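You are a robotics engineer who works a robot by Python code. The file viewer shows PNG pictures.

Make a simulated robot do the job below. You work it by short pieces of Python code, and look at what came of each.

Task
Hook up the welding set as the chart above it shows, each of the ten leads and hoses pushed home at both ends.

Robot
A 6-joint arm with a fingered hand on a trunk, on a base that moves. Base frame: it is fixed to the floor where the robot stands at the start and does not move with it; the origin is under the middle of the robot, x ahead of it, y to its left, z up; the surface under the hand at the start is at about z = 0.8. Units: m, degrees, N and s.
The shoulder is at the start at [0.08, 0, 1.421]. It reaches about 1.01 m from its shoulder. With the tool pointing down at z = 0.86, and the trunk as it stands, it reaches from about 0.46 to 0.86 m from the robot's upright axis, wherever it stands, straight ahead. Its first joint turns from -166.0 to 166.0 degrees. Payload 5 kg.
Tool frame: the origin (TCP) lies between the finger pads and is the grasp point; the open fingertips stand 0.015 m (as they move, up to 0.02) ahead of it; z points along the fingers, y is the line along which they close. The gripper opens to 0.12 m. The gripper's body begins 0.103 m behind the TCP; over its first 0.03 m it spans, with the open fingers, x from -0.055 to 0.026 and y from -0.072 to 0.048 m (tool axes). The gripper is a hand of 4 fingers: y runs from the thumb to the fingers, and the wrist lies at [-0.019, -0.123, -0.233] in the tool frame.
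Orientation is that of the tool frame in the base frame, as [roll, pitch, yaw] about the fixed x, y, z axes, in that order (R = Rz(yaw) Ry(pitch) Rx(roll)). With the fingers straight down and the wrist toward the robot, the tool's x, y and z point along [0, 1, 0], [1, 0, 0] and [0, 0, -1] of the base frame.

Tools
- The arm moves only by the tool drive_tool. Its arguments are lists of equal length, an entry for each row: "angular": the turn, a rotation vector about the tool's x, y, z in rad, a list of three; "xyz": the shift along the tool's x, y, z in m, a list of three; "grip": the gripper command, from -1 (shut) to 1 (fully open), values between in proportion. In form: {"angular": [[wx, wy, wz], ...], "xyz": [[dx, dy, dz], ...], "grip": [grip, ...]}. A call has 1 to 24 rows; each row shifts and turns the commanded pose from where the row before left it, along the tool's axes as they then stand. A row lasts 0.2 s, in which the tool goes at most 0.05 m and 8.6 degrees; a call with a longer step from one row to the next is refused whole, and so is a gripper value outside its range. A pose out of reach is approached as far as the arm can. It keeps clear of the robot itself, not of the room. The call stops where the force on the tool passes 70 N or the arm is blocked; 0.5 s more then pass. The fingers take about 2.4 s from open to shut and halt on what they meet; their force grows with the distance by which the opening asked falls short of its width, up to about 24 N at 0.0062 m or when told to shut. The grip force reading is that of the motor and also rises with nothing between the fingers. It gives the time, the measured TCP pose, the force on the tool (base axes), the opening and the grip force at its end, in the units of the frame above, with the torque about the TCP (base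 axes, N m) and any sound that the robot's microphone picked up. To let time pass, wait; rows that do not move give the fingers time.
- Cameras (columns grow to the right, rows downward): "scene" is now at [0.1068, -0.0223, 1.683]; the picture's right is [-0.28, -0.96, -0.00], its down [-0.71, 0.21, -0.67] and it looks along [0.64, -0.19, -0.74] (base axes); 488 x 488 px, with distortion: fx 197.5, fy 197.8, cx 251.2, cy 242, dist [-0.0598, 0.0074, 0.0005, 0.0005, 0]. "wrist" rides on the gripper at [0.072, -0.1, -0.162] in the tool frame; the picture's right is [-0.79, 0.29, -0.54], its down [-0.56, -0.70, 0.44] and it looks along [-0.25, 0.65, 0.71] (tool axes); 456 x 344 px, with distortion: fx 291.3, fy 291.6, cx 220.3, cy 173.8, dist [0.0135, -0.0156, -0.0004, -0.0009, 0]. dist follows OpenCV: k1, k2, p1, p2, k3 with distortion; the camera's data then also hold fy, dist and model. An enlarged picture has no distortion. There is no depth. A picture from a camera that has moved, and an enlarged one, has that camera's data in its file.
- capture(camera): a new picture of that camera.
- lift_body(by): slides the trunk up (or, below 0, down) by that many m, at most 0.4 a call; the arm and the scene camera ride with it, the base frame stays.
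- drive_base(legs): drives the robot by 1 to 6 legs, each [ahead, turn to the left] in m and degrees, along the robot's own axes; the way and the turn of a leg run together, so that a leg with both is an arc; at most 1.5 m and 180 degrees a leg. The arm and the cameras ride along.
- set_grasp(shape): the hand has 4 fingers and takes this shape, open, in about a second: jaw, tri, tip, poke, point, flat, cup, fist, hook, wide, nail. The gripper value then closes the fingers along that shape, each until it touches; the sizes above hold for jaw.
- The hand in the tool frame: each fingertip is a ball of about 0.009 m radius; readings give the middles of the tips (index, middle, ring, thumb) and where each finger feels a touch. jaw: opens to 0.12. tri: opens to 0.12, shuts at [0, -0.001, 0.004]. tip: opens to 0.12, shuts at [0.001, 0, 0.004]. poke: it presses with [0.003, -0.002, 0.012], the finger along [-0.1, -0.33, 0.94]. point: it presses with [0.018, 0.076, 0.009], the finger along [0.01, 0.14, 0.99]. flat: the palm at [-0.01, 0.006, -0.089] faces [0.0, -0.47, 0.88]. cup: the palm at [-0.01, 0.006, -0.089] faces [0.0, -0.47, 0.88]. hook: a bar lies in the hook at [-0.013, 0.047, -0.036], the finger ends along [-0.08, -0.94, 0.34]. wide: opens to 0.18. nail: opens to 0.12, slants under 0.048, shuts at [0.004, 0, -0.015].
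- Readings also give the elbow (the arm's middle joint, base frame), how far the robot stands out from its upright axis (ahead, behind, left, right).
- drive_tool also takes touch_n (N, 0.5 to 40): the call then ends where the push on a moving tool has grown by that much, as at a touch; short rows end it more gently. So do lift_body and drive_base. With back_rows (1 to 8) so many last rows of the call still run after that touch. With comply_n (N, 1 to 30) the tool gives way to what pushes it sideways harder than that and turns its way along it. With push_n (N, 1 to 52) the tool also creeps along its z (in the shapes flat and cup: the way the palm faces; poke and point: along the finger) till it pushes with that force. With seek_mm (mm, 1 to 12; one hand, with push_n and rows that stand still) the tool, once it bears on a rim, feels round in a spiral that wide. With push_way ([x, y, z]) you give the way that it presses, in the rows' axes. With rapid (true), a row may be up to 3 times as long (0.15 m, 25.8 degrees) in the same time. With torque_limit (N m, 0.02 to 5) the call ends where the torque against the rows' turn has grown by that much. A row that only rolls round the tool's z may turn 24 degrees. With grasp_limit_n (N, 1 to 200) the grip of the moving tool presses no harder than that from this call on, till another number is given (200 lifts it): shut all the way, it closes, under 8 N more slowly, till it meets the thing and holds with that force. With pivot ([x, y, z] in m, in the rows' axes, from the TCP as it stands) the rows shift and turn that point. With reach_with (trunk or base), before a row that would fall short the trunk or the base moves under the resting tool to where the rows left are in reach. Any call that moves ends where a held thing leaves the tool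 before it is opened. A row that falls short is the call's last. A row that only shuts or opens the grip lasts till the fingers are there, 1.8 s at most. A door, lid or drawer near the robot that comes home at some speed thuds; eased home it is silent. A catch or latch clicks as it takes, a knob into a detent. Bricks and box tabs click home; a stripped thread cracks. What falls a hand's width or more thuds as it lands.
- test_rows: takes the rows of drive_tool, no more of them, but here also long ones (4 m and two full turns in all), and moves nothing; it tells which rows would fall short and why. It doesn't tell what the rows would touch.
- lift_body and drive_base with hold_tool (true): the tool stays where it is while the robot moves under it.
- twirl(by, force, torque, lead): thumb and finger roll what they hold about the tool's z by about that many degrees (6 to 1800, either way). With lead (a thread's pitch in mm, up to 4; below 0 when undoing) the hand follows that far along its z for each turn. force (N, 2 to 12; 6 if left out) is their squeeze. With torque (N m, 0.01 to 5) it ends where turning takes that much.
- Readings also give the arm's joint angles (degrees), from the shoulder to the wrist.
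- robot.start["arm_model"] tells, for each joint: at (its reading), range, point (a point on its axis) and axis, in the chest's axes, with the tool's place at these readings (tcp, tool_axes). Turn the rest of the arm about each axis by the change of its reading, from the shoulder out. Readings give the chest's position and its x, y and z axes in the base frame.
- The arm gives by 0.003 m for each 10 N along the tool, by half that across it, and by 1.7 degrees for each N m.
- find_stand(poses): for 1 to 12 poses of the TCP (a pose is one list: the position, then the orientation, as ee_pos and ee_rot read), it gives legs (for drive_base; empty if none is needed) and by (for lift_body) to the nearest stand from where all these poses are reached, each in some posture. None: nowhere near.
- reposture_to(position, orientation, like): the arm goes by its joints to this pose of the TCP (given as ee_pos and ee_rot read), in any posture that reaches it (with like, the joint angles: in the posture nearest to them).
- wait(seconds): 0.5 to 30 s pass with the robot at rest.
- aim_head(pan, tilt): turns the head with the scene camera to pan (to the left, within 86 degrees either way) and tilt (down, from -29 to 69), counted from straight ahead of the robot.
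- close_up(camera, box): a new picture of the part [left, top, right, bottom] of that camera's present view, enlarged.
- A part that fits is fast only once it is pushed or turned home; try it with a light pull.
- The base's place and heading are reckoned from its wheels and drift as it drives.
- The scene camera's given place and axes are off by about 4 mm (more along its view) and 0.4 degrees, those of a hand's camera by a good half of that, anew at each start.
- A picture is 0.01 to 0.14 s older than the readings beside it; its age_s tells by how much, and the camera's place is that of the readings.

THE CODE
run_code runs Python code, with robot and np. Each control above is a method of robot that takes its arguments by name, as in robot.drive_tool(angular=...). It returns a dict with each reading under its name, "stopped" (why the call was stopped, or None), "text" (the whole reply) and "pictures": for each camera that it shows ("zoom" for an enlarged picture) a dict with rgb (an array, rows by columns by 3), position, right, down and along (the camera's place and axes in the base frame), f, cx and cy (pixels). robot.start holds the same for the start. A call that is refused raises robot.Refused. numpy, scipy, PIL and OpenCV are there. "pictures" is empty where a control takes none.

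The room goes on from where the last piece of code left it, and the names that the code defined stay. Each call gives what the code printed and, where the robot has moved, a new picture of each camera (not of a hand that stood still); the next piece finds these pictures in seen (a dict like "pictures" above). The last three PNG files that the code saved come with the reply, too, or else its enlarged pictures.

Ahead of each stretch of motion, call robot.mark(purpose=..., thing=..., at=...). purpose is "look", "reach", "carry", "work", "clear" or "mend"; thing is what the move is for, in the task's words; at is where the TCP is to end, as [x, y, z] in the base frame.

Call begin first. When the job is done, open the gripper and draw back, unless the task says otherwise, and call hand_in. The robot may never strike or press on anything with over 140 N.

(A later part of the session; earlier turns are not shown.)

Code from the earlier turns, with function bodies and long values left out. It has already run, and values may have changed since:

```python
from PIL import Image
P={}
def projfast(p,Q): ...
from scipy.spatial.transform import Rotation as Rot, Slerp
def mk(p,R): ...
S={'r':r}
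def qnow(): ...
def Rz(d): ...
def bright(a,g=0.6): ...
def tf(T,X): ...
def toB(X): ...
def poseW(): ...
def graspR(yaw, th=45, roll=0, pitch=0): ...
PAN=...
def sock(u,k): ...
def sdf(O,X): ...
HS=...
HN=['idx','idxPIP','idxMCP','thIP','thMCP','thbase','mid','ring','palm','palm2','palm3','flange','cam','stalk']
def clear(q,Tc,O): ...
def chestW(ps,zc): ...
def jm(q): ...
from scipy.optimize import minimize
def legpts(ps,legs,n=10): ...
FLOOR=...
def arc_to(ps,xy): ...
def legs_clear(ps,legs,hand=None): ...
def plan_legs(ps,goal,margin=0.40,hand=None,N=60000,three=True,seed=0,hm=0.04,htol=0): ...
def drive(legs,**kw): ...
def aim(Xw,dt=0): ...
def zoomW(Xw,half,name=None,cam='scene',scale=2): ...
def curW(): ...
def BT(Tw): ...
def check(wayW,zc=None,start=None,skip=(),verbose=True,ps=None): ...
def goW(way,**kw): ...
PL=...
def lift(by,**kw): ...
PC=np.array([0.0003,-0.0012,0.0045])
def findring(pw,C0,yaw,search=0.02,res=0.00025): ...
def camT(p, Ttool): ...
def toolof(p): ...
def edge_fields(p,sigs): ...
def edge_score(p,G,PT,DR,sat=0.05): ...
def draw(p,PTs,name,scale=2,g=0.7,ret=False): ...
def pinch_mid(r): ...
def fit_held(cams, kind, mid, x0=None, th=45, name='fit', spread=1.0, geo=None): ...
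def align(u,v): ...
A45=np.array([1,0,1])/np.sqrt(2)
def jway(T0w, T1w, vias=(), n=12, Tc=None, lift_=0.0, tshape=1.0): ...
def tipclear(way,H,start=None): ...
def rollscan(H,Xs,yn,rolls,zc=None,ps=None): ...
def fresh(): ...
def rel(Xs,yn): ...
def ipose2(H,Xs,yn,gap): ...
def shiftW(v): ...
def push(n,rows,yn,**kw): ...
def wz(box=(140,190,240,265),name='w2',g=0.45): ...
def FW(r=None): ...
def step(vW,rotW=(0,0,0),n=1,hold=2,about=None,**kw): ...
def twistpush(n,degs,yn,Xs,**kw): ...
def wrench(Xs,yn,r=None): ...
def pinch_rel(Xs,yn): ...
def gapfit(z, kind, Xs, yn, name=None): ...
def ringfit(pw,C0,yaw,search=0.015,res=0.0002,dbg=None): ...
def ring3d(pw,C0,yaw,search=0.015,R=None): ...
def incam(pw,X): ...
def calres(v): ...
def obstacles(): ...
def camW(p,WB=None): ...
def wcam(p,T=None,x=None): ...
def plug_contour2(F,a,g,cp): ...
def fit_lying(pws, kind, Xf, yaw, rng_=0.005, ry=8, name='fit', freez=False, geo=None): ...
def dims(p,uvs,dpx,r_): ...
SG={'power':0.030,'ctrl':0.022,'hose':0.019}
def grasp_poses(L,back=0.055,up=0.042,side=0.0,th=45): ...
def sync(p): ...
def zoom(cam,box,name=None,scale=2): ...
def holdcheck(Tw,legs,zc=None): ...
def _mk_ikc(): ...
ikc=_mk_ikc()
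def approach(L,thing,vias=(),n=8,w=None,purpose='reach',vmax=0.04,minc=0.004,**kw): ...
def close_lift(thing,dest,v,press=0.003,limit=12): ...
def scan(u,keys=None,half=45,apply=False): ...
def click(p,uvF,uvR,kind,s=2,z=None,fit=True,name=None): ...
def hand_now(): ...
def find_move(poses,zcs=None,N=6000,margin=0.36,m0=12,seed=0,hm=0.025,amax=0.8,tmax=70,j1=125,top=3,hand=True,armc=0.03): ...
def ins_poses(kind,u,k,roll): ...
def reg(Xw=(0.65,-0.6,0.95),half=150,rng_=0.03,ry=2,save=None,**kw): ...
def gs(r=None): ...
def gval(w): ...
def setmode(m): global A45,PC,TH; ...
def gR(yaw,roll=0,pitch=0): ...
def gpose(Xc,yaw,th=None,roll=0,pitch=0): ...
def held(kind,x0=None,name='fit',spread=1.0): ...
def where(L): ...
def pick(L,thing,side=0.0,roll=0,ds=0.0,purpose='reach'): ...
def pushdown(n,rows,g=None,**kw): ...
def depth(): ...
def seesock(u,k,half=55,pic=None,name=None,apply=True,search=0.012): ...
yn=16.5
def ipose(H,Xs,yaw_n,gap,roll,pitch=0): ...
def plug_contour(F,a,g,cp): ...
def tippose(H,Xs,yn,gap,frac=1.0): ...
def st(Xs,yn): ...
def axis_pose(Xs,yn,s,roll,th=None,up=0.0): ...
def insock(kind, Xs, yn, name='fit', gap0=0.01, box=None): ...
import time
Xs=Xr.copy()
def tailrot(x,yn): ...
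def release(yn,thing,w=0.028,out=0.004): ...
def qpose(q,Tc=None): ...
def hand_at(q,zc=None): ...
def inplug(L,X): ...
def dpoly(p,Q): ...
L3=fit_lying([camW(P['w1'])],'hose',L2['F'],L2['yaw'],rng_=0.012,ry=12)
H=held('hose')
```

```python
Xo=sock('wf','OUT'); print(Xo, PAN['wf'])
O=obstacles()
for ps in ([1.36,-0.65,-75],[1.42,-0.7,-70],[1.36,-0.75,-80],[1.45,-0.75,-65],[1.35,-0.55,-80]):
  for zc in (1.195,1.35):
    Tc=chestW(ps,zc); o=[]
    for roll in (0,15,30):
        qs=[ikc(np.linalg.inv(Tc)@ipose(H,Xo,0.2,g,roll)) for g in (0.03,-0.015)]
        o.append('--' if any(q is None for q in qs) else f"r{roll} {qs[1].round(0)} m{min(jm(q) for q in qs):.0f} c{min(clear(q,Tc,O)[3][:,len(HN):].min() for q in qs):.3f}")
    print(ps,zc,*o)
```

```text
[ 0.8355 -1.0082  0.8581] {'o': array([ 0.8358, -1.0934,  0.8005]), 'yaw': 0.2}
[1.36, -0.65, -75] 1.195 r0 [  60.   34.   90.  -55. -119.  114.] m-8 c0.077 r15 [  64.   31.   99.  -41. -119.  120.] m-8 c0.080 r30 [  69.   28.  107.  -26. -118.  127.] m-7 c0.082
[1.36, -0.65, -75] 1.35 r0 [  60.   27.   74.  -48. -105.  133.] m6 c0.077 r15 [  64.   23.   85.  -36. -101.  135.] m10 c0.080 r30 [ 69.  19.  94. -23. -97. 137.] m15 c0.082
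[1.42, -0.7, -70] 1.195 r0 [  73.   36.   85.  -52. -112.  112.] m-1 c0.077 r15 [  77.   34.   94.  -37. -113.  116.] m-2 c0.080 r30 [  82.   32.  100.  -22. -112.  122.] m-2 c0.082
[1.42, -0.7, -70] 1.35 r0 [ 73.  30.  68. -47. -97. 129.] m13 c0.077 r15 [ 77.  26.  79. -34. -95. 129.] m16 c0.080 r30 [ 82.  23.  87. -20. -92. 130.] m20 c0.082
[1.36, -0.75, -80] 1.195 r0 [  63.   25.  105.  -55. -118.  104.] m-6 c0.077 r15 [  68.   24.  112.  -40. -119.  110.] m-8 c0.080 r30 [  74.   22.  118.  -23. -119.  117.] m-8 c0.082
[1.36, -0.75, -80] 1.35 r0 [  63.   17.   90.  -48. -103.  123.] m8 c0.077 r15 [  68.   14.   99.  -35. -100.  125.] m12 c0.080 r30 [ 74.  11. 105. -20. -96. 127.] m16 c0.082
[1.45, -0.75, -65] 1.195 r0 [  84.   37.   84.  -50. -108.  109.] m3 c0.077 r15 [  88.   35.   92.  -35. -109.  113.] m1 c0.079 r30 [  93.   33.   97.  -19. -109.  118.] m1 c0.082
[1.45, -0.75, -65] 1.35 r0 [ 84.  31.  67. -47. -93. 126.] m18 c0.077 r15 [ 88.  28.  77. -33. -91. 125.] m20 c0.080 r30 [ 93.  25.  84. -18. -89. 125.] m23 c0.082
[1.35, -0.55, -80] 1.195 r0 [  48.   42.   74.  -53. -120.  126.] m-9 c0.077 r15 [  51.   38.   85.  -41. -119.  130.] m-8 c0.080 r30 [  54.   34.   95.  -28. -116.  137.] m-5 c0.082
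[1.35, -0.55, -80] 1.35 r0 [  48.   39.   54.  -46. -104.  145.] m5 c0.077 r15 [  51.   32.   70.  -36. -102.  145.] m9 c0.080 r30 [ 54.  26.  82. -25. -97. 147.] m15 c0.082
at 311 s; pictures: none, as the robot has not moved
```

```python
zc0=S['r']['chest position'][2]; dz=0.19
for f in (0,0.3,0.6,1):
    T=curW(); T[2,3]+=dz*f; print(f,clear(qnow(),chestW(poseW(),zc0+dz*f),O)[:3])
goal=[1.39,-0.70,-73]
for qq in ([70,12,100,-36,-100,128],[70,8,105,-36,-100,128],[70,16,100,-36,-100,128],[72,10,110,-36,-102,125]):
    qq=np.array(qq,float); pl=plan_legs(poseW(),goal,margin=0.36,hand=hand_at(qq,zc0+dz),hm=0.03,htol=4,N=8000)
    print(qq,qpose(qq,chestW(poseW(),zc0+dz))[:3,3].round(3),pl,qpose(qq,chestW(goal,zc0+dz))[:3,3].round(3))
rollscan(H,Xo,0.2,(0,10,20,30),zc=zc0+dz,ps=goal)
```

```text
0 (np.float64(0.010393555474871481), 'bp', 'cam')
0.3 (np.float64(0.010393555474871481), 'bp', 'cam')
0.6 (np.float64(0.010439156407070986), 'bp', 'cam')
1 (np.float64(0.05586654441175545), 'bp', 'flange')
[  70.   12.  100.  -36. -100.  128.] [ 0.756 -0.1    0.871] ([[0.0, -43.4], [-0.585, -166.7], [0.0, -92.5]], np.float64(2.74), array([   1.39,   -0.7 , -429.  ])) [ 0.906 -0.987  0.871]
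[  70.    8.  105.  -36. -100.  128.] [ 0.78  -0.107  0.871] ([[0.0, -43.4], [-0.585, -166.7], [0.0, -92.5]], np.float64(2.74), array([   1.39,   -0.7 , -429.  ])) [ 0.926 -0.972  0.871]
[  70.   16.  100.  -36. -100.  128.] [ 0.723 -0.09   0.91 ] ([[0.0, -43.4], [-0.585, -166.7], [0.0, -92.5]], np.float64(2.74), array([   1.39,   -0.7 , -429.  ])) [ 0.878 -1.007  0.91 ]
[  72.   10.  110.  -36. -102.  125.] [ 0.774 -0.088  0.919] ([[0.0, -43.4], [-0.585, -166.7], [0.0, -92.5]], np.float64(2.74), array([   1.39,   -0.7 , -429.  ])) [ 0.908 -0.965  0.919]
0 q [  65.   20.   80.  -47. -102.  132.] m 13 c 0.050 wf idx || q [ 68.  26.  71. -47. -97. 132.] m 18 c 0.004 wf idx
10 q [ 68.  18.  87. -39. -99. 133.] m 16 c 0.042 table idx || q [ 71.  23.  79. -39. -95. 132.] m 20 c 0.004 wf idx
20 q [ 71.  15.  93. -31. -97. 133.] m 18 c 0.034 table idx || q [ 74.  20.  85. -30. -93. 132.] m 22 c 0.004 wf idx
30 q [ 75.  12.  97. -22. -93. 134.] m 22 c 0.026 table idx || q [ 77.  18.  90. -21. -90. 133.] m 25 c 0.004 wf idx
at 311 s; pictures: none, as the robot has not moved
```

```python
def turn_arc(ps,goal):
    # turn on the spot, then one arc that ends at the goal with its heading
    v=np.array(goal[:2])-ps[:2]; ch=np.degrees(np.arctan2(v[1],v[0])); wrap=lambda a:(a+180)%360-180
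    t=2*wrap(goal[2]-ch); t0=wrap(ch-t/2-ps[2]); D=np.linalg.norm(v); s=D if abs(t)<1e-3 else D*np.radians(t)/2/np.sin(np.radians(t)/2)
    return [[0,round(float(t0),1)],[round(float(s),3),round(float(t),1)]]
for goal in ([1.39,-0.70,-73],[1.42,-0.68,-70],[1.40,-0.68,-80]):
  lg=turn_arc(poseW(),goal); print(goal,lg)
  for qq in ([70,12,100,-36,-100,128],[72,10,110,-36,-102,125],[72,2,115,-36,-102,125],[85,10,110,-36,-102,125]):
    qq=np.array(qq,float); print('   ',qq,np.round(legs_clear(poseW(),lg,hand_at(qq,zc0+dz)),3),qpose(qq,chestW(poseW(),zc0+dz))[:3,3].round(3),qpose(qq,chestW(goal,zc0+dz))[:3,3].round(3))
```

```text
[1.39, -0.7, -73] [[0, 53.1], [0.399, 0.4]]
    [  70.   12.  100.  -36. -100.  128.] [ 0.374 -0.046] [ 0.756 -0.1    0.871] [ 0.906 -0.987  0.871]
    [  72.   10.  110.  -36. -102.  125.] [ 0.374 -0.035] [ 0.774 -0.088  0.919] [ 0.908 -0.965  0.919]
    [  72.    2.  115.  -36. -102.  125.] [ 0.374 -0.011] [ 0.831 -0.107  0.887] [ 0.957 -0.931  0.887]
    [  85.   10.  110.  -36. -102.  125.] [ 0.374 -0.017] [0.852 0.006 0.919] [ 0.878 -0.847  0.919]
[1.42, -0.68, -70] [[0, 60.2], [0.39, -3.8]]
    [  70.   12.  100.  -36. -100.  128.] [ 0.374 -0.045] [ 0.756 -0.1    0.871] [ 0.951 -0.992  0.871]
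    [  72.   10.  110.  -36. -102.  125.] [ 0.374 -0.034] [ 0.774 -0.088  0.919] [ 0.952 -0.97   0.919]
    [  72.    2.  115.  -36. -102.  125.] [ 0.374 -0.001] [ 0.831 -0.107  0.887] [ 0.999 -0.933  0.887]
    [  85.   10.  110.  -36. -102.  125.] [ 0.374 -0.017] [0.852 0.006 0.919] [ 0.917 -0.853  0.919]
[1.4, -0.68, -80] [[0, 64.7], [0.385, -18.2]]
    [  70.   12.  100.  -36. -100.  128.] [ 0.374 -0.047] [ 0.756 -0.1    0.871] [ 0.884 -0.906  0.871]
    [  72.   10.  110.  -36. -102.  125.] [ 0.374 -0.034] [ 0.774 -0.088  0.919] [ 0.889 -0.884  0.919]
    [  72.    2.  115.  -36. -102.  125.] [ 0.374 -0.002] [ 0.831 -0.107  0.887] [ 0.942 -0.856  0.887]
    [  85.   10.  110.  -36. -102.  125.] [ 0.374 -0.015] [0.852 0.006 0.919] [ 0.874 -0.763  0.919]
at 311 s; pictures: none, as the robot has not moved
```

```python
def two_arcs(ps,goal,hand,hm=0.03,margin=0.36,htol=5,amin=-0.6,amax=1.2,top=1,pen=0.12):
    ps=np.array(ps,float); C=[]; wrap=lambda a:(a+180)%360-180
    mg=min(margin,sdf(FLOOR,np.array([[ps[0],ps[1],0],[goal[0],goal[1],0]])).min()-0.004)
    for a in np.r_[0,np.arange(amin,amax,0.025)]:
        for t in np.arange(-130,131,2.):
            e=legpts(ps,[[a,t]],1)[-1]; l2=arc_to(e,np.array(goal[:2])); 
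            if abs(wrap(e[2]+l2[1]-goal[2]))<=htol and abs(l2[0])<1.5 and abs(l2[1])<150:
                Lg=[[round(float(a),3),float(t)],[round(float(l2[0]),3),round(float(l2[1]),1)]]
                if abs(a)<1e-6 and t==0: Lg=Lg[1:]
                C.append((sum(np.hypot(x,0.4*np.radians(y))+pen for x,y in Lg),Lg))
    C.sort(key=lambda t:t[0]); out=[]
    for c,Lg in C[:1500]:
        fc,hc=legs_clear(ps,Lg,hand)
        if fc>=mg and hc>=hm:
            out.append((round(c,2),Lg,round(float(fc),3),round(float(hc),3)))
            if len(out)>=top: break
    return out
goal=[1.40,-0.69,-73]
for qq in ([70,12,100,-36,-100,128],[72,10,110,-36,-102,125],[72,2,115,-36,-102,125],[74,0,125,-36,-104,125]):
    qq=np.array(qq,float); print(qq,two_arcs(poseW(),goal,hand_at(qq,zc0+dz)),qpose(qq,chestW(goal,zc0+dz))[:3,3].round(3))
```

```text
[  70.   12.  100.  -36. -100.  128.] [] [ 0.916 -0.977  0.871]
[  72.   10.  110.  -36. -102.  125.] [] [ 0.918 -0.955  0.919]
[  72.    2.  115.  -36. -102.  125.] [(np.float64(1.69), [[-0.525, -6.0], [0.836, 54.9]], 0.401, 0.034)] [ 0.967 -0.921  0.887]
[  74.    0.  125.  -36. -104.  125.] [(np.float64(1.0), [[0.0, 52.0], [0.393, 6.1]], 0.374, 0.042)] [ 0.973 -0.898  0.938]
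at 311 s; pictures: none, as the robot has not moved
```

```python
r=lift(dz); gs()
qq=np.array([74,0,125,-36,-104,125.]); Tq=qpose(qq)
way=jway(curW(),Tq,n=8); ck=check(way)
if ck and ck[0]>3 and ck[1]>0.01:
    r=goW(way,vmax=0.04,grasp_limit_n=7); gs()
    H=held('hose',x0=H['x']); depth()
```

```text
stopped: None | time_s: 313.9 | ee_pos: [1.0265, 0.3726, 1.0262] | chest position: [1.7419, -0.0395, 1.3764]
  grip 313.9 0.0062 4.9 [0.0054, 0.0096, -0.0132] [0.0032, -0.0207, -0.0161] ([0.0044, 0.0042, -0.0126], [0.0038, -0.0118, -0.0164])
joint margin 8 [  65.   14.  111.  -41. -107.  120.] clear 0.058 ('ps', 'fore') max step 6 end q [  74.   -0.  125.  -36. -104.  125.]
stopped: None | time_s: 316.9 | ee_pos: [1.4359, 0.3254, 0.935] | ee_rot: [-154.6, -36.8, 90.2] | force: [0.1, -0.4, -1.2] | torque: [-0.04, 0.0, -0.02] | grip_width: 0.0047 | gripper_force: 6.6 | joint angles: [74.2, 0.3, 0.0, 124.7, -35.6, -103.9, 125.0] | robot x, y, heading: [1.743, -0.0391, -149.2] | stands out: [0.296, 0.296, 0.338, 0.486]
  err mm [-1.8067  1.048   1.327 ] deg 0.41
  grip 316.9 0.0047 6.6 [0.0054, 0.0096, -0.0132] [0.0032, -0.0207, -0.0161] ([0.0049, 0.0027, -0.013], [0.0027, -0.012, -0.0141])
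held [ 0.6  0.5 12.4  2.   2.1] score 0.75 tip [ 0.0282 -0.003  -0.0001]
  axis above tip middles mm 0.4 -0.9
at 317 s; pictures: scene, wrist, fit.png
```

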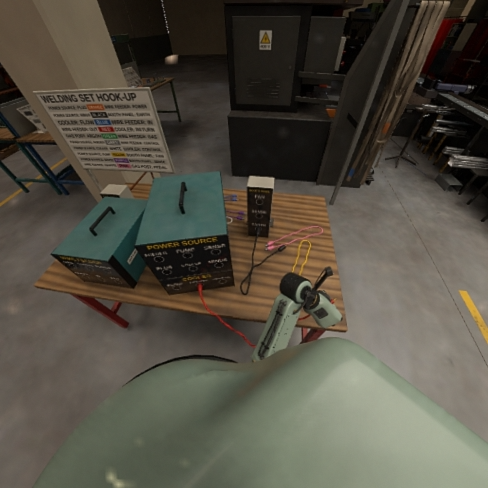

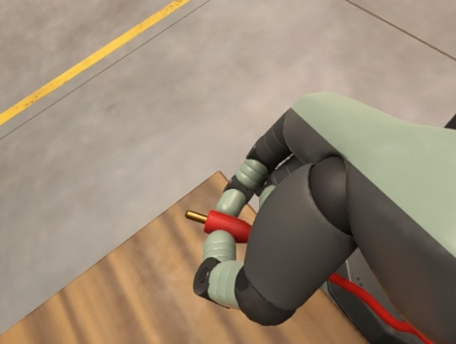

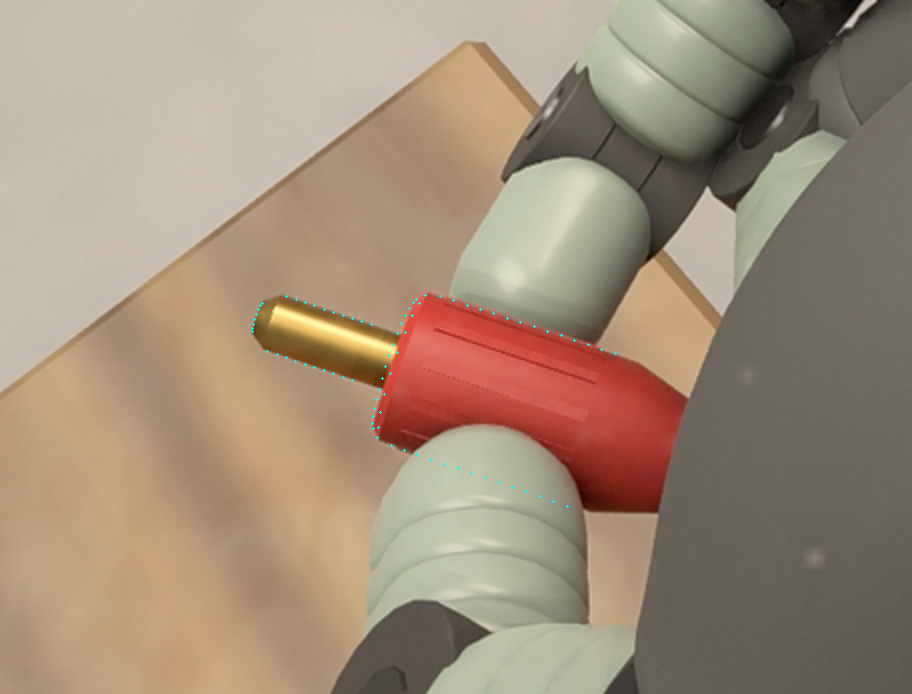

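```python
lg=[[0.0,52.0],[0.393,5.0]]; print(legs_clear(poseW(),lg,hand_now()))
r=drive(lg); gs()
r=aim([0.7,-0.98,0.92])
x_=reg((0.68,-0.9,0.95),half=110,save='reg')
z=zoomW([0.44,-1.2,0.98],30,'s2',cam='scene')
```

```text
(np.float64(0.374486577200386), np.float64(0.036468804251155756))
stopped: None | time_s: 323.2 | ee_pos: [1.2514, -0.51, 0.9344] | force: [0.8, -0.7, -0.6] | robot x, y, heading: [1.7261, -0.4387, -90.5]
  W [  1.4136  -0.6929 -67.7318]
  grip 323.2 0.0045 6.8 [0.005, 0.0098, -0.0123] [0.0024, -0.0204, -0.016] ([0.0042, 0.0038, -0.0131], [0.0027, -0.0123, -0.0157])
register [ 0.0037 -0.0046 -0.2405] score 0.606
  at [  1.4131  -0.6979 -67.5723]
at 328 s; pictures: scene, wrist, reg.png, s2.png
```

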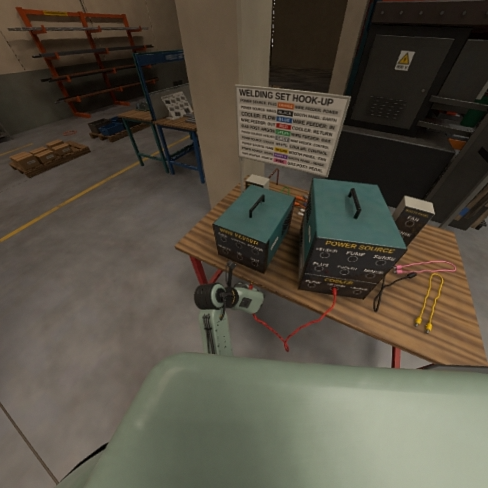

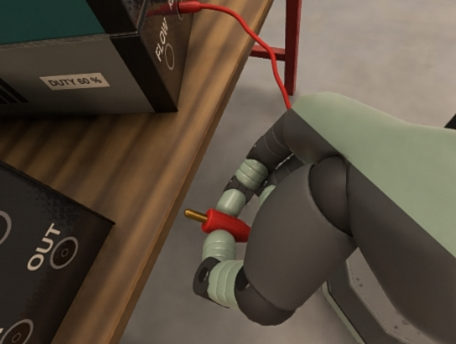

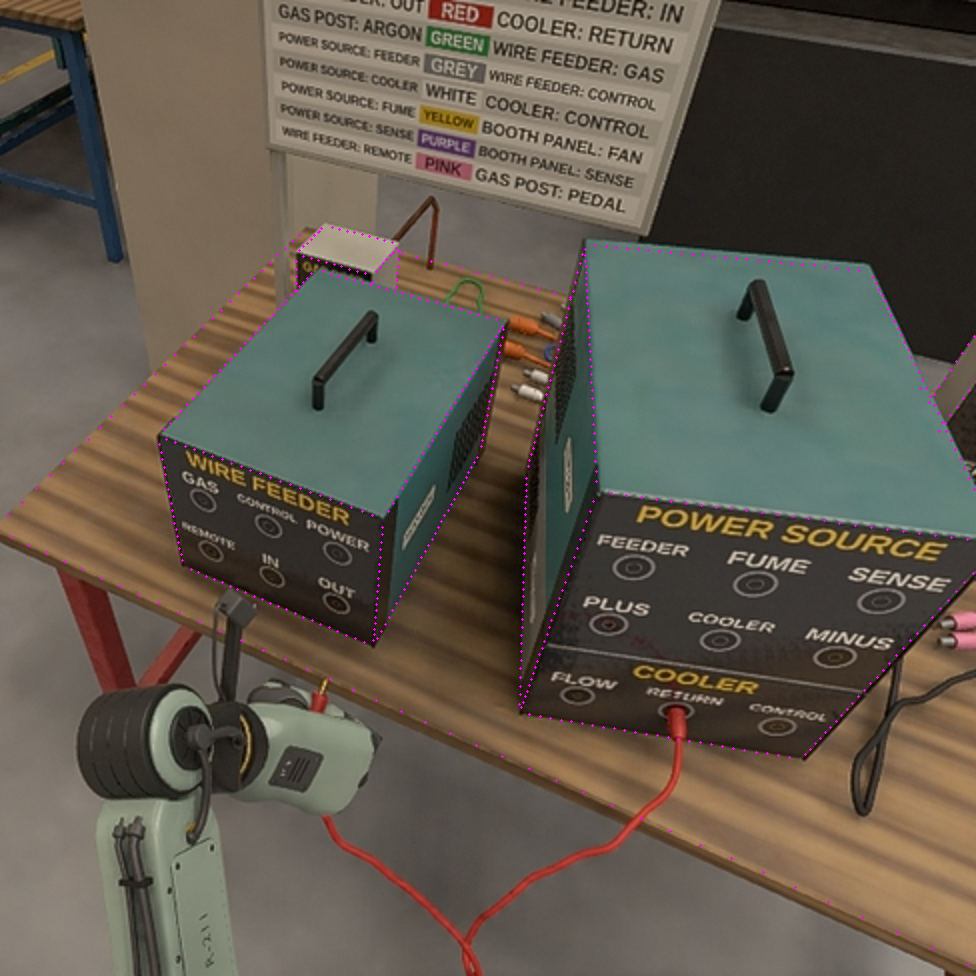

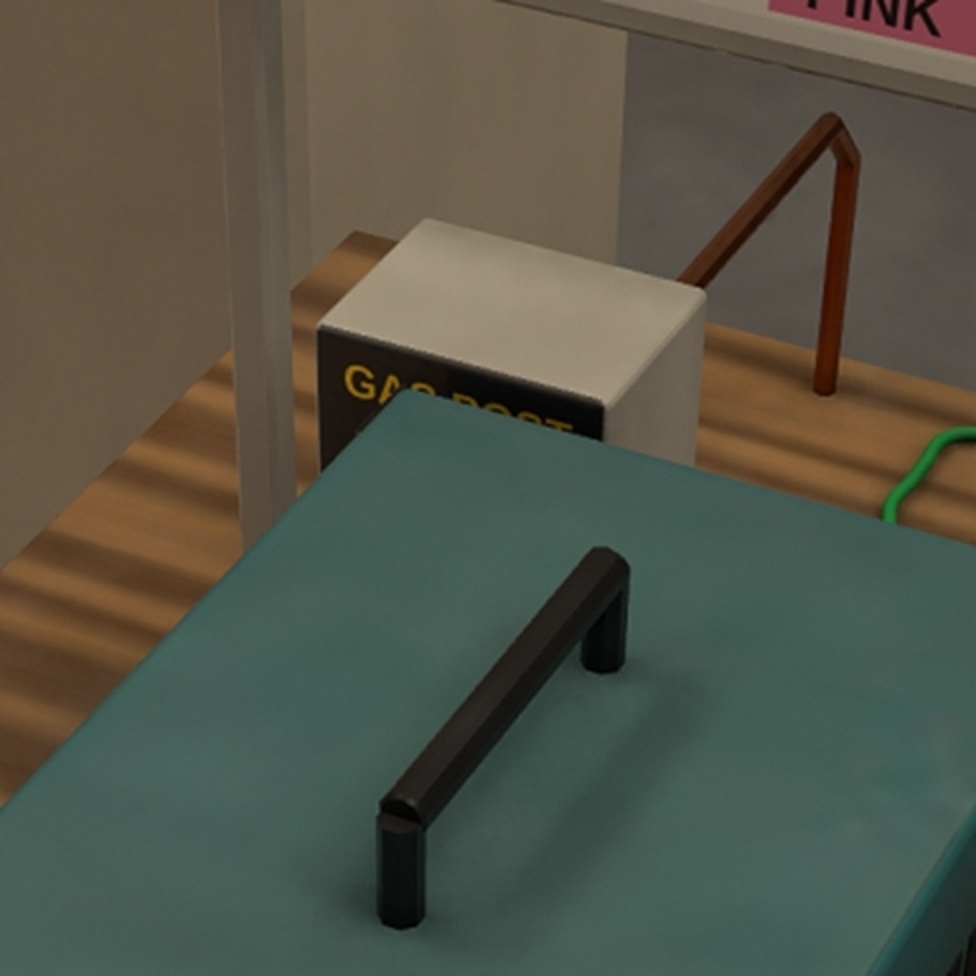

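```python
def preins(u,k,kind,thing,roll=10,gap=0.02,vias=(),n=6,vmax=0.035,minc=0.008,X0=None,refit=True,skip=(),**kw):
    global H,Xs,yn
    yn=PAN[u]['yaw']; Xs=sock(u,k) if X0 is None else X0
    if refit: H=held(kind,x0=H['x'] if H['kind']==kind else None,name=None)
    Tg=ipose(H,Xs,yn,gap,roll); way=jway(curW(),Tg,vias,n=n); ck=check(way,skip=skip); tipclear(way,H)
    if not(ck and ck[0]>3 and ck[1]>minc and ck[2]<25): print('NOT MOVED'); return None
    robot.mark(purpose='carry',thing=thing,at=toB(ipose(H,Xs,yn,-PL[kind]['pin'],roll)[:3,3]).tolist())
    r=goW(way,vmax=vmax,quiet=True,**kw); print(r['stopped'],r['time_s']); gs(); FW()
    X=seesock(u,k)
    if X is not None: Xs=X
    H=held(kind,x0=H['x']); depth(); rel(Xs,yn); return r
r=preins('wf','OUT','hose','red hose plug to WIRE FEEDER OUT',roll=10)
```

```text
held [ 0.1  0.1 13.6  7.5 -2.1] score 0.70 tip [ 0.0287 -0.0004  0.0021]
joint margin 12 [  74.    1.  123.  -36. -103.  125.] clear 0.037 ('wf', 'idx') max step 5 end q [ 75.  19.  84. -40. -90. 130.]
tip clear 0.020 wf 17 / 18
None 331.8
  grip 331.8 0.0044 6.4 [0.005, 0.0098, -0.0123] [0.0028, -0.02, -0.0161] ([0.0042, 0.004, -0.0125], [0.005, -0.0129, -0.0142])
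  F W [-1.2  0.1  0.6] T W [0.003 0.045 0.01 ] tips [0.005, 0.0098, -0.0123] [0.0028, -0.02, -0.0161]
ring wf OUT [ 0.8382 -1.0057  0.8595] off model (out,side,up) mm [2.7 2.5 1.4] n 90 res 0.020
held [ 0.1  0.8 13.5  8.9 -5.9] score 0.62 tip [0.0276 0.0001 0.0036]
  axis above tip middles mm 0.1 -2.0
tip gap/side/up mm [17.  -4.1 -4.7] axis side/up deg [ 1.  -3.8]
at 332 s; pictures: scene, wrist, fit.png
```

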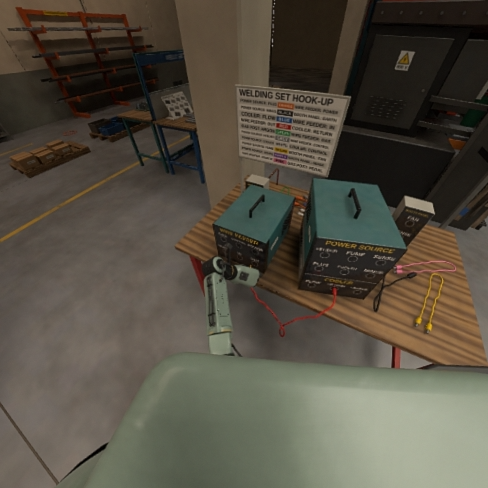

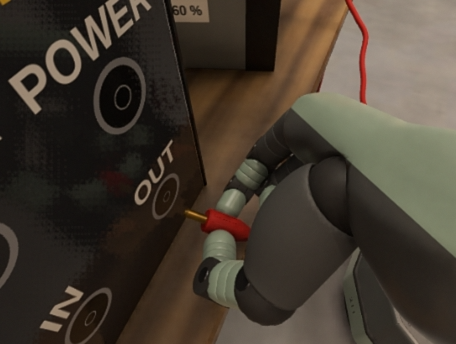

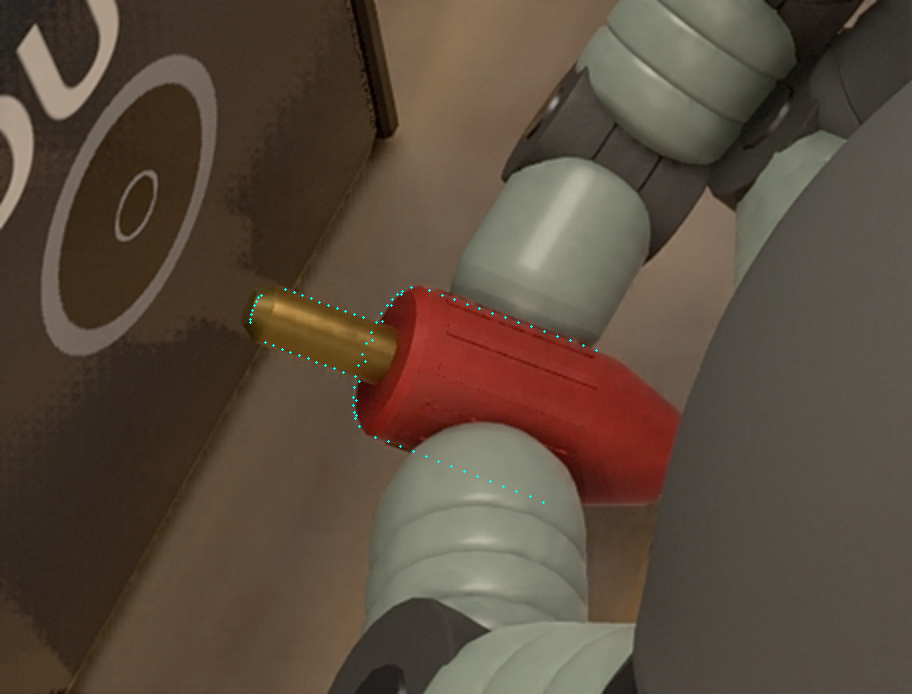

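```python
print(PL)
Image.fromarray(bright(P['w1']['rgb'],0.5)[100:280,100:360]).resize((1040,720),Image.BICUBIC).save('w1.png')
```

```text
{'power': {'r': 0.012, 'body': 0.038, 'cone': 0.008, 'pin': 0.016, 'pr': 0.0042}, 'ctrl': {'r': 0.0097, 'body': 0.027, 'cone': 0.008, 'pin': 0.0155, 'pr': 0.0055}, 'hose': {'r': 0.008, 'body': 0.023, 'cone': 0.008, 'pin': 0.0155, 'pr': 0.003}}
at 332 s; pictures: w1.png
```

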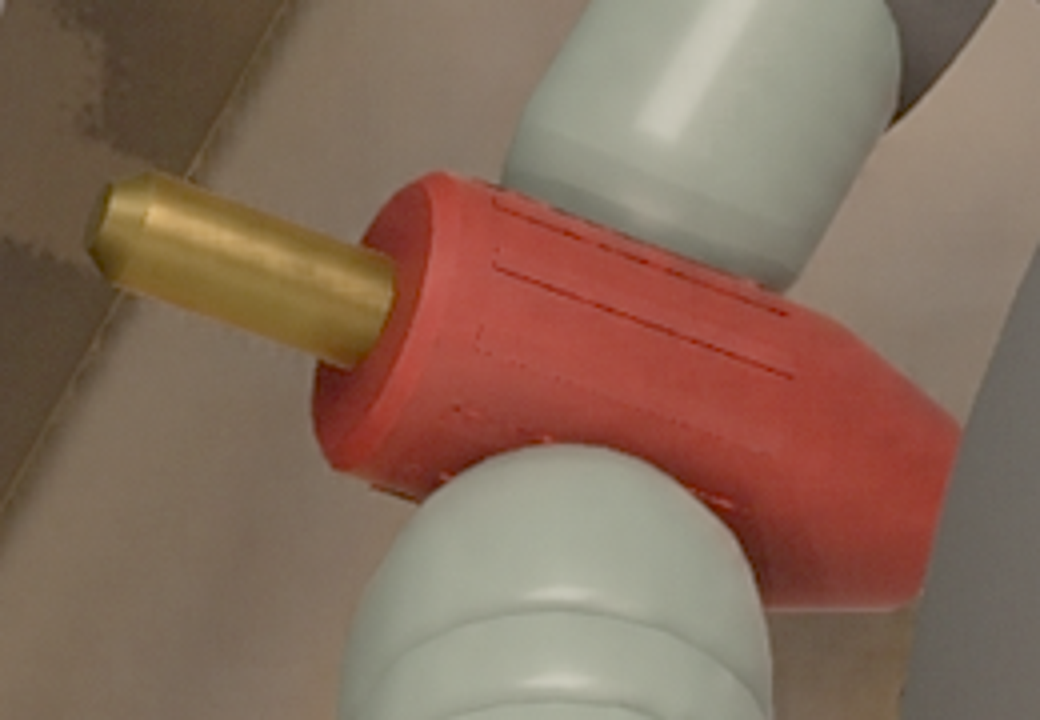

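```python
def contour3(F,a,g,cp):
    v=cp-F; h=v@a; v=v-a*h; D=np.linalg.norm(v); v/=D; w=np.cross(a,v); PT=[];DR=[];WG=[]
    def add(p,d,wt): PT.append(p); DR.append(d); WG.append(np.full(len(p),wt/len(p)))
    def arc(s,r_,angs,wt):
        t=np.radians(angs)[:,None]; add(F+a*s+r_*(np.cos(t)*v+np.sin(t)*w),-np.sin(t)*v+np.cos(t)*w,wt)
    hid=max(0,-h/D*g['r'])
    for r_,s0,s1,n,wt in ((g['r'],-0.0015,-g['body']+0.001,14,1.0),(g['pr'],hid+0.002,g['pin']-0.002,10,1.0)):
        for sg in (-1,1):
            nn=v*(r_/D)+sg*w*np.sqrt(1-(r_/D)**2); s=np.linspace(s0,s1,n)[:,None]; add(F+a*s+nn*r_,np.tile(a,(n,1)),wt)
    lim=np.degrees(np.arcsin(g['pr']/g['r']))+6
    if h>0:
        arc(-0.0003,g['r']-0.0005,np.r_[np.linspace(100,180-lim,7),np.linspace(180+lim,260,7)],0.7); arc(0,g['pr'],np.linspace(-65,65,8),0.5); arc(0,g['r']-0.0008,np.linspace(-70,70,10),0.3)
    else:
        arc(-0.0003,g['r']-0.0005,np.linspace(-72,72,18),1.5)
    arc(g['pin'],g['pr']-0.0012,np.linspace(-60,60,8)+(180 if h>g['pin'] else 0),0.5)
    for sg in (-1,1):
        A=F-a*g['body']+sg*w*g['r']; B=F-a*(g['body']+g['cone'])+sg*w*g['r']*0.55; t=np.linspace(0.15,0.8,4)[:,None]
        add(A+(B-A)*t,np.tile((B-A)/np.linalg.norm(B-A),(4,1)),0.25)
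    return np.vstack(PT),np.vstack(DR),np.concatenate(WG)
def held(kind,x0=None,name='fit',spread=1.0,pr=(-15,45),pic=None):
    u,v=projfast(wcam(P['w1'],np.eye(4))|dict(f=291.3,fy=291.6,cx=220.3,cy=173.8),PC+A45*0.006)[0]
    z=zoom('wrist',[u-70,v-53,u+70,v+53],'w1',scale=0) if pic is None else pic; p=wcam(z,np.eye(4)); mid=pinch_mid(S['r']); g=PL[kind]
    c,s=np.cos(np.radians(TH)),np.sin(np.radians(TH)); A0=np.array([c,0,s]); Y=np.array([0,1.,0]); U=np.array([s,0,-c])
    def pose(x):
        ph=np.radians(x[4]); a=A0*np.cos(ph)+U*np.sin(ph); u_=U*np.cos(ph)-A0*np.sin(ph); a=a+Y*np.tan(np.radians(x[3])); a/=np.linalg.norm(a)
        return mid+(Y*x[0]+u_*x[1]+a*x[2])/1000,a
    k=p['f']/np.linalg.norm(p['position']-mid); GS=edge_fields(p,[max(1,k*0.0008),max(0.8,k*0.00025)])
    def cost(x,lv):
        F,a=pose(x); PT,DR,W_=contour3(F,a,g,p['position'])
        return -(edge_score(p,GS[lv],PT,DR,0.04)*W_).sum()/W_.sum()+0.005*(x[0]**2+x[1]**2)+0.0002*x[3]**2
    rs=np.random.default_rng(1); s0=SG[kind]*1000-2 if x0 is None else x0[2]; out=[]
    for lo in np.arange(pr[0],pr[1],10):
        X0=np.c_[rs.normal(0,1,(220,2))*spread,rs.normal(s0,3*spread,220),rs.normal(0,5*spread,220),rs.uniform(lo,lo+10,220)]
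        for x in X0[np.argsort([cost(x,0) for x in X0])[:2]]:
            for lv,st_ in ((0,1),(1,0.4)):
                r=minimize(cost,x,args=(lv,),method='Nelder-Mead',options=dict(initial_simplex=np.vstack([x,x+np.diag([.7,.7,1,2,4])*st_]),xatol=.04,fatol=3e-4,maxfev=300)); x=r.x
            out.append((r.fun,x))
    out.sort(key=lambda t:t[0]); f,x=out[0]; F,a=pose(x); print('held',x.round(1),'score %.2f'%-f,'tip',F+a*g['pin'],'next',[(round(-o[0],2),round(o[1][4])) for o in out[1:5]])
    if name: draw(p,[contour3(F,a,g,p['position'])[0]],name,g=0.6)
    return dict(F=F,a=a,x=x,tip=F+a*g['pin'],kind=kind,mid=mid)
t0=time.time(); H=held('hose'); print(time.time()-t0); depth(); rel(Xs,yn); gs(); print(robot.capture(camera='wrist')['time_s'] if 'time_s' in robot.capture(camera='wrist') else '')
```

```text
held [ 0.5  0.  14.1  8.8 -6.2] score 0.66 tip [0.0276 0.0006 0.0047] next [(np.float64(0.66), -6), (np.float64(0.66), -6), (np.float64(0.66), -6), (np.float64(0.66), -6)]
15.656164407730103
  axis above tip middles mm -0.8 -2.9
tip gap/side/up mm [16.3 -3.9 -5.6] axis side/up deg [ 0.9 -4.1]
  grip 331.8 0.0044 6.4 [0.005, 0.0098, -0.0123] [0.0028, -0.02, -0.0161] ([0.0042, 0.004, -0.0125], [0.005, -0.0129, -0.0142])
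at 337 s; pictures: fit.png
```

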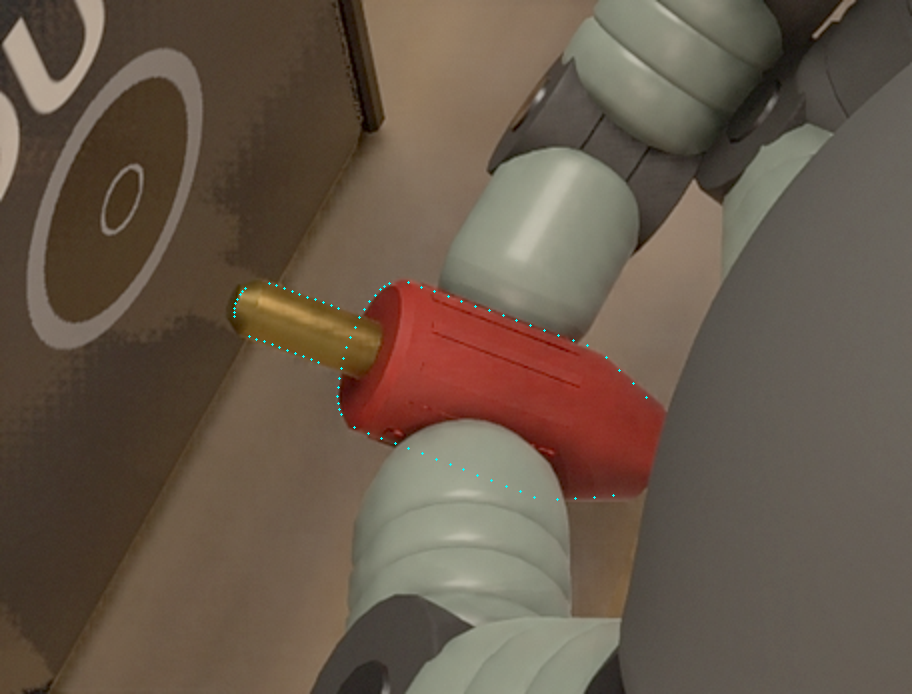

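```python
def held(kind,x0=None,name='fit',spread=1.0,pr=(-12,48),pic=None):
    u,v=projfast(wcam(P['w1'],np.eye(4))|dict(f=291.3,fy=291.6,cx=220.3,cy=173.8),PC+A45*0.006)[0]
    z=zoom('wrist',[u-70,v-53,u+70,v+53],'w1',scale=0) if pic is None else pic; p=wcam(z,np.eye(4)); mid=pinch_mid(S['r']); g=PL[kind]
    ft=np.array(S['r']['fingertips']); ln=ft[0]-ft[3]; ln/=np.linalg.norm(ln)
    c,s=np.cos(np.radians(TH)),np.sin(np.radians(TH)); A0=np.array([c,0,s]); Y=np.array([0,1.,0]); U=np.array([s,0,-c])
    def pose(x):
        ph=np.radians(x[4]); a=A0*np.cos(ph)+U*np.sin(ph); u_=U*np.cos(ph)-A0*np.sin(ph); a=a+Y*np.tan(np.radians(x[3])); a/=np.linalg.norm(a)
        return mid+(Y*x[0]+u_*x[1]+a*x[2])/1000,a
    k=p['f']/np.linalg.norm(p['position']-mid); GS=edge_fields(p,[max(1,k*0.0008),max(0.8,k*0.00025)])
    def cost(x,lv):
        F,a=pose(x); PT,DR,W_=contour3(F,a,g,p['position']); sq=np.degrees(a@ln)-2.5
        return -(edge_score(p,GS[lv],PT,DR,0.04)*W_).sum()/W_.sum()+0.005*(x[0]**2+x[1]**2)+0.0007*sq**2
    rs=np.random.default_rng(1); s0=SG[kind]*1000-2 if x0 is None else x0[2]; out=[]
    for lo in np.arange(pr[0],pr[1],15):
        X0=np.c_[rs.normal(0,1,(200,2))*spread,rs.normal(s0,2.5*spread,200),rs.normal(-2,5*spread,200),rs.uniform(lo,lo+15,200)]
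        for x in X0[np.argsort([cost(x,0) for x in X0])[:1]]:
            for lv,st_ in ((0,1),(1,0.4)):
                r=minimize(cost,x,args=(lv,),method='Nelder-Mead',options=dict(initial_simplex=np.vstack([x,x+np.diag([.7,.7,1,2,4])*st_]),xatol=.04,fatol=3e-4,maxfev=300)); x=r.x
            out.append((r.fun,x))
    out.sort(key=lambda t:t[0]); f,x=out[0]; F,a=pose(x); print('held',x.round(1),'score %.2f'%-f,'tip',F+a*g['pin'],'next',[(float(round(-o[0],2)),round(o[1][4])) for o in out[1:5]])
    if name: draw(p,[contour3(F,a,g,p['position'])[0]],name,g=0.6)
    return dict(F=F,a=a,x=x,tip=F+a*g['pin'],kind=kind,mid=mid)
t0=time.time(); H=held('hose',pic=P['w1']); print(time.time()-t0); depth(); rel(Xs,yn)
```

```text
held [ 0.4  0.1 12.8 -6.4 18.6] score 0.59 tip [ 0.032  -0.0072 -0.007 ] next [(0.59, 19), (0.59, 0), (0.59, 0)]
2.2026121616363525
  axis above tip middles mm 4.9 2.8
tip gap/side/up mm [20.2 -9.1  7.6] axis side/up deg [-9.5 22.8]
at 337 s; pictures: fit.png
```

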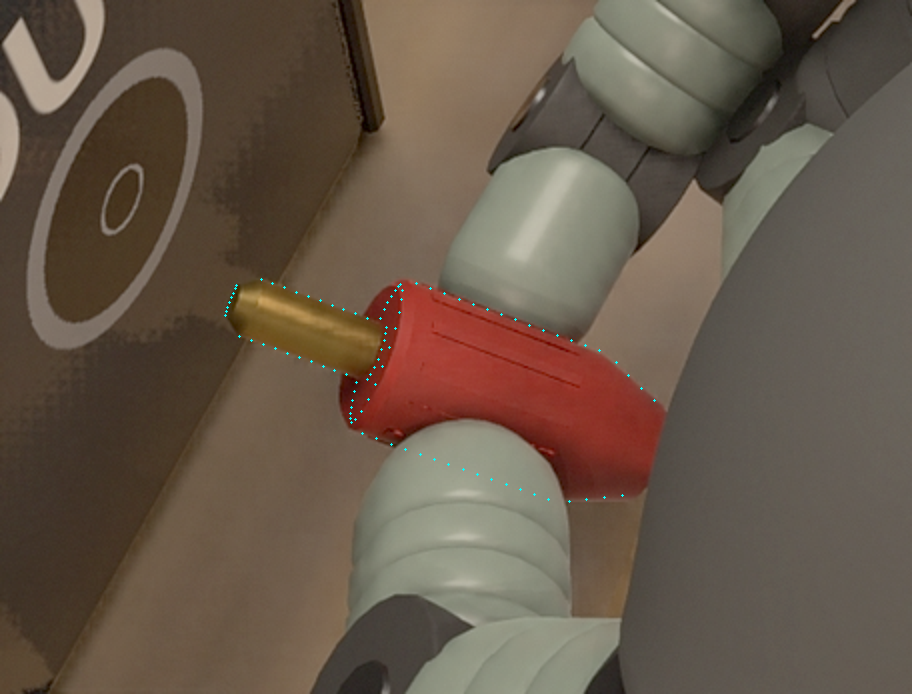

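```python
def heldscan(kind,pic,pitches):
    p=wcam(pic,np.eye(4)); mid=pinch_mid(S['r']); g=PL[kind]
    c,s=np.cos(np.radians(TH)),np.sin(np.radians(TH)); A0=np.array([c,0,s]); Y=np.array([0,1.,0]); U=np.array([s,0,-c])
    def pose(x):
        ph=np.radians(x[4]); a=A0*np.cos(ph)+U*np.sin(ph); u_=U*np.cos(ph)-A0*np.sin(ph); a=a+Y*np.tan(np.radians(x[3])); a/=np.linalg.norm(a)
        return mid+(Y*x[0]+u_*x[1]+a*x[2])/1000,a
    k=p['f']/np.linalg.norm(p['position']-mid); GS=edge_fields(p,[max(1,k*0.0008),max(0.8,k*0.00025)]); best=None
    for ph in pitches:
        def cost(y,lv):
            F,a=pose(np.r_[y,ph]); PT,DR,W_=contour3(F,a,g,p['position']); return -(edge_score(p,GS[lv],PT,DR,0.04)*W_).sum()/W_.sum()+0.002*(y[0]**2+y[1]**2)
        y=np.array([0,0,12.8,-6.4-(ph-18.6)*0.55])
        for lv,st_ in ((0,1),(1,0.4)):
            r=minimize(cost,y,args=(lv,),method='Nelder-Mead',options=dict(initial_simplex=np.vstack([y,y+np.diag([.7,.7,1,2])*st_]),xatol=.04,fatol=3e-4,maxfev=300)); y=r.x
        print(ph,y.round(1),'%.3f'%-r.fun)
        if best is None or r.fun<best[0]: best=(r.fun,np.r_[y,ph])
    F,a=pose(best[1]); draw(p,[contour3(F,a,g,p['position'])[0]],'fit',g=0.6); return dict(F=F,a=a,x=best[1],tip=F+a*g['pin'],kind=kind,mid=mid)
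H=heldscan('hose',P['w1'],(20,24,28,32,36,40,44)); rel(Xs,yn); print(S['r']['fingertips'],S['r']['touch'])
```

```text
20 [ 0.5  0.  12.9 -7.1] 0.599
24 [ 1.  -0.9 13.5 -9.6] 0.592
28 [  0.5   0.1  13.6 -11.9] 0.599
32 [  0.7  -0.2  13.7 -14. ] 0.613
36 [  0.2   0.4  14.2 -15.5] 0.597
40 [  0.4  -0.   15.1 -17.6] 0.525
44 [  1.1  -1.   15.8 -19.9] 0.470
tip gap/side/up mm [ 23.4 -11.4  13.6] axis side/up deg [-14.1  36.6]
[[0.005, 0.0098, -0.0123], [-0.0115, -0.0032, -0.0686], [-0.0333, -0.0043, -0.0783], [0.0028, -0.02, -0.0161]] [[0.0042, 0.004, -0.0125], None, None, [0.005, -0.0129, -0.0142]]
at 337 s; pictures: fit.png
```

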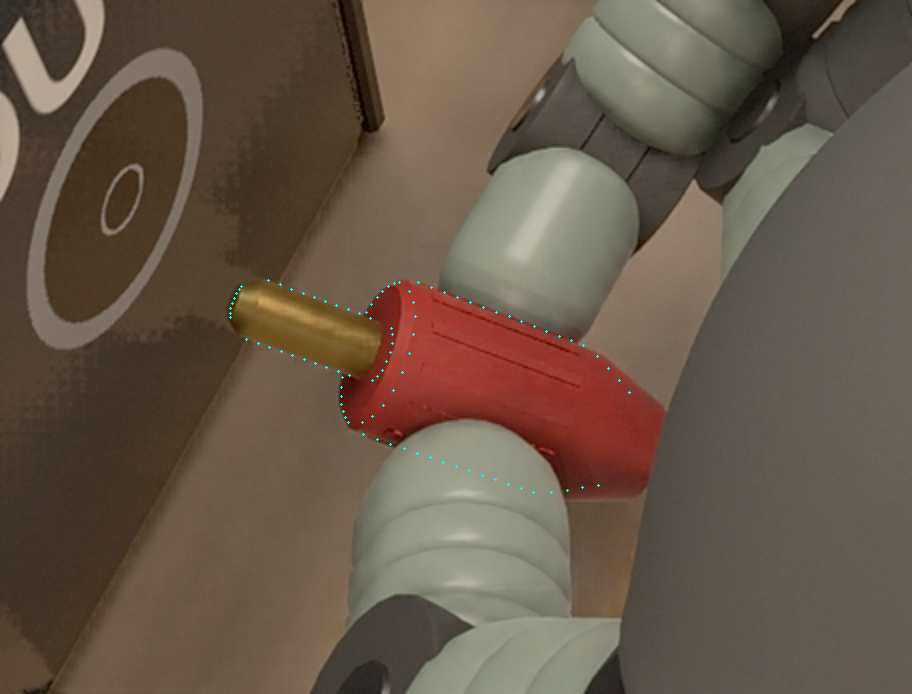

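```python
def heldgeo(kind,pic,x0,free=('pin','body')):
    p=wcam(pic,np.eye(4)); mid=pinch_mid(S['r']); g0=PL[kind]
    c,s=np.cos(np.radians(TH)),np.sin(np.radians(TH)); A0=np.array([c,0,s]); Y=np.array([0,1.,0]); U=np.array([s,0,-c])
    def pose(x):
        ph=np.radians(x[4]); a=A0*np.cos(ph)+U*np.sin(ph); u_=U*np.cos(ph)-A0*np.sin(ph); a=a+Y*np.tan(np.radians(x[3])); a/=np.linalg.norm(a)
        return mid+(Y*x[0]+u_*x[1]+a*x[2])/1000,a
    geo=lambda x:g0|{k:g0[k]+x[5+i]/1000 for i,k in enumerate(free)}
    k=p['f']/np.linalg.norm(p['position']-mid); GS=edge_fields(p,[max(1,k*0.0005),max(0.8,k*0.0002)])
    def cost(x,lv):
        F,a=pose(x); PT,DR,W_=contour3(F,a,geo(x),p['position']); return -(edge_score(p,GS[lv],PT,DR,0.04)*W_).sum()/W_.sum()+0.003*(x[0]**2+x[1]**2)
    x=np.r_[x0,np.zeros(len(free))]; out=[]; rs=np.random.default_rng(0)
    for it in range(5):
        y=x+rs.normal(size=len(x))*np.r_[.3,.3,.3,1,1,[.5]*len(free)]
        for lv,st_ in ((0,1),(1,0.4),(1,0.3)):
            r=minimize(cost,y,args=(lv,),method='Nelder-Mead',options=dict(initial_simplex=np.vstack([y,y+np.diag(np.r_[.5,.5,.5,1.5,2,[.7]*len(free)])*st_]),xatol=.03,fatol=2e-4,maxfev=500)); y=r.x
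        out.append((r.fun,y)); print('%.3f'%-r.fun,y.round(1))
    f,x=min(out,key=lambda t:t[0]); F,a=pose(x); g=geo(x); draw(p,[contour3(F,a,g,p['position'])[0]],'fit',g=0.6); return dict(F=F,a=a,x=x[:5],tip=F+a*g['pin'],kind=kind,mid=mid),g
H,g_=heldgeo('hose',P['w1'],[0.5,0,14.2,-11.3,27]); print(g_); rel(Xs,yn)
```

```text
0.661 [  0.5  -0.   13.9 -10.2  25.2  -1.3   1.6]
0.633 [  0.5   0.   13.9 -10.2  25.3  -0.6   0.1]
0.634 [  0.4   0.1  13.9 -10.1  25.2  -0.6   0.1]
0.661 [  0.5   0.   13.9 -10.3  25.3  -1.3   1.6]
0.660 [  0.6  -0.2  13.8 -10.3  25.3  -0.6   1.6]
{'r': 0.008, 'body': np.float64(0.024555412539211643), 'cone': 0.008, 'pin': np.float64(0.014169934035562777), 'pr': 0.003}
tip gap/side/up mm [ 22.2 -10.1  10.3] axis side/up deg [-11.8  29.7]
at 337 s; pictures: fit.png
```

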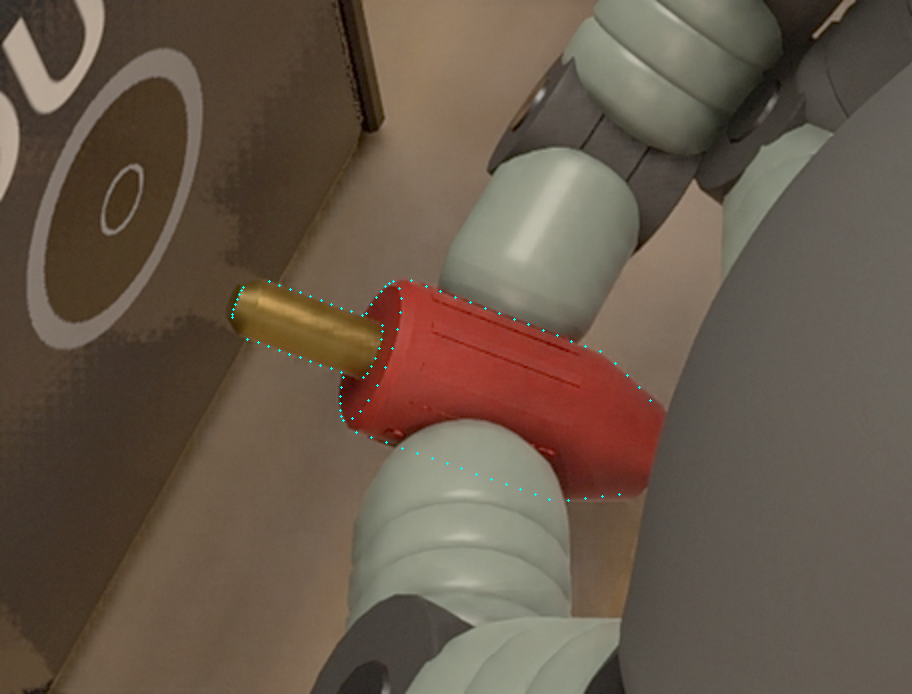

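```python
PL['hose'].update(pin=0.015,body=0.0245); H['tip']=H['F']+H['a']*0.015
def ipose3(H,Xs,yn,gap,roll,noseup=0.0):
    R=graspR(yn+180,TH,roll)@align(H['a'],A45); R=R@Rot.from_rotvec([0,np.radians(noseup),0]).as_matrix(); return mk(Xs+Rz(yn)[:,0]*gap-R@H['tip'],R)
def camgap(T): return (tf(T,HS[12,:3])-Xs)@Rz(yn)[:,0], tf(T,HS[12,:3])[2]
for roll in (20,30):
  for nu in (0,12,16):
    T=ipose3(H,Xs,yn,0.006,roll,nu); print(roll,nu,np.round(camgap(T),3),(Rz(-yn)@T[:3,:3]@H['a']).round(2),end=' '); check([T])
```

```text
20 0 [-0.033  1.04 ] [-1.  0.  0.] joint margin 5 [  84.   37.   64.  -18. -110.  125.] clear -0.006 ('wf', 'cam') max step 4 end q [  84.   37.   64.  -18. -110.  125.]
20 12 [0.001 1.043] [-0.98  0.06  0.2 ] joint margin 10 [  81.   32.   71.  -24. -105.  133.] clear -0.003 ('wf', 'cam') max step 3 end q [  81.   32.   71.  -24. -105.  133.]
20 16 [0.012 1.043] [-0.96  0.08  0.26] joint margin 12 [  80.   30.   72.  -27. -103.  136.] clear 0.002 ('wf', 'cam') max step 3 end q [  80.   30.   72.  -27. -103.  136.]
30 0 [-0.033  1.044] [-1.  0.  0.] joint margin 6 [  88.   34.   71.   -9. -109.  124.] clear -0.002 ('wf', 'cam') max step 4 end q [  88.   34.   71.   -9. -109.  124.]
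30 12 [0.001 1.048] [-0.98  0.09  0.18] joint margin 12 [  85.   29.   77.  -15. -103.  132.] clear 0.002 ('wf', 'cam') max step 4 end q [  85.   29.   77.  -15. -103.  132.]
30 16 [0.012 1.048] [-0.96  0.12  0.24] joint margin 14 [  83.   27.   78.  -18. -101.  135.] clear 0.006 ('wf', 'cam') max step 4 end q [  83.   27.   78.  -18. -101.  135.]
at 337 s; pictures: none, as the robot has not moved
```

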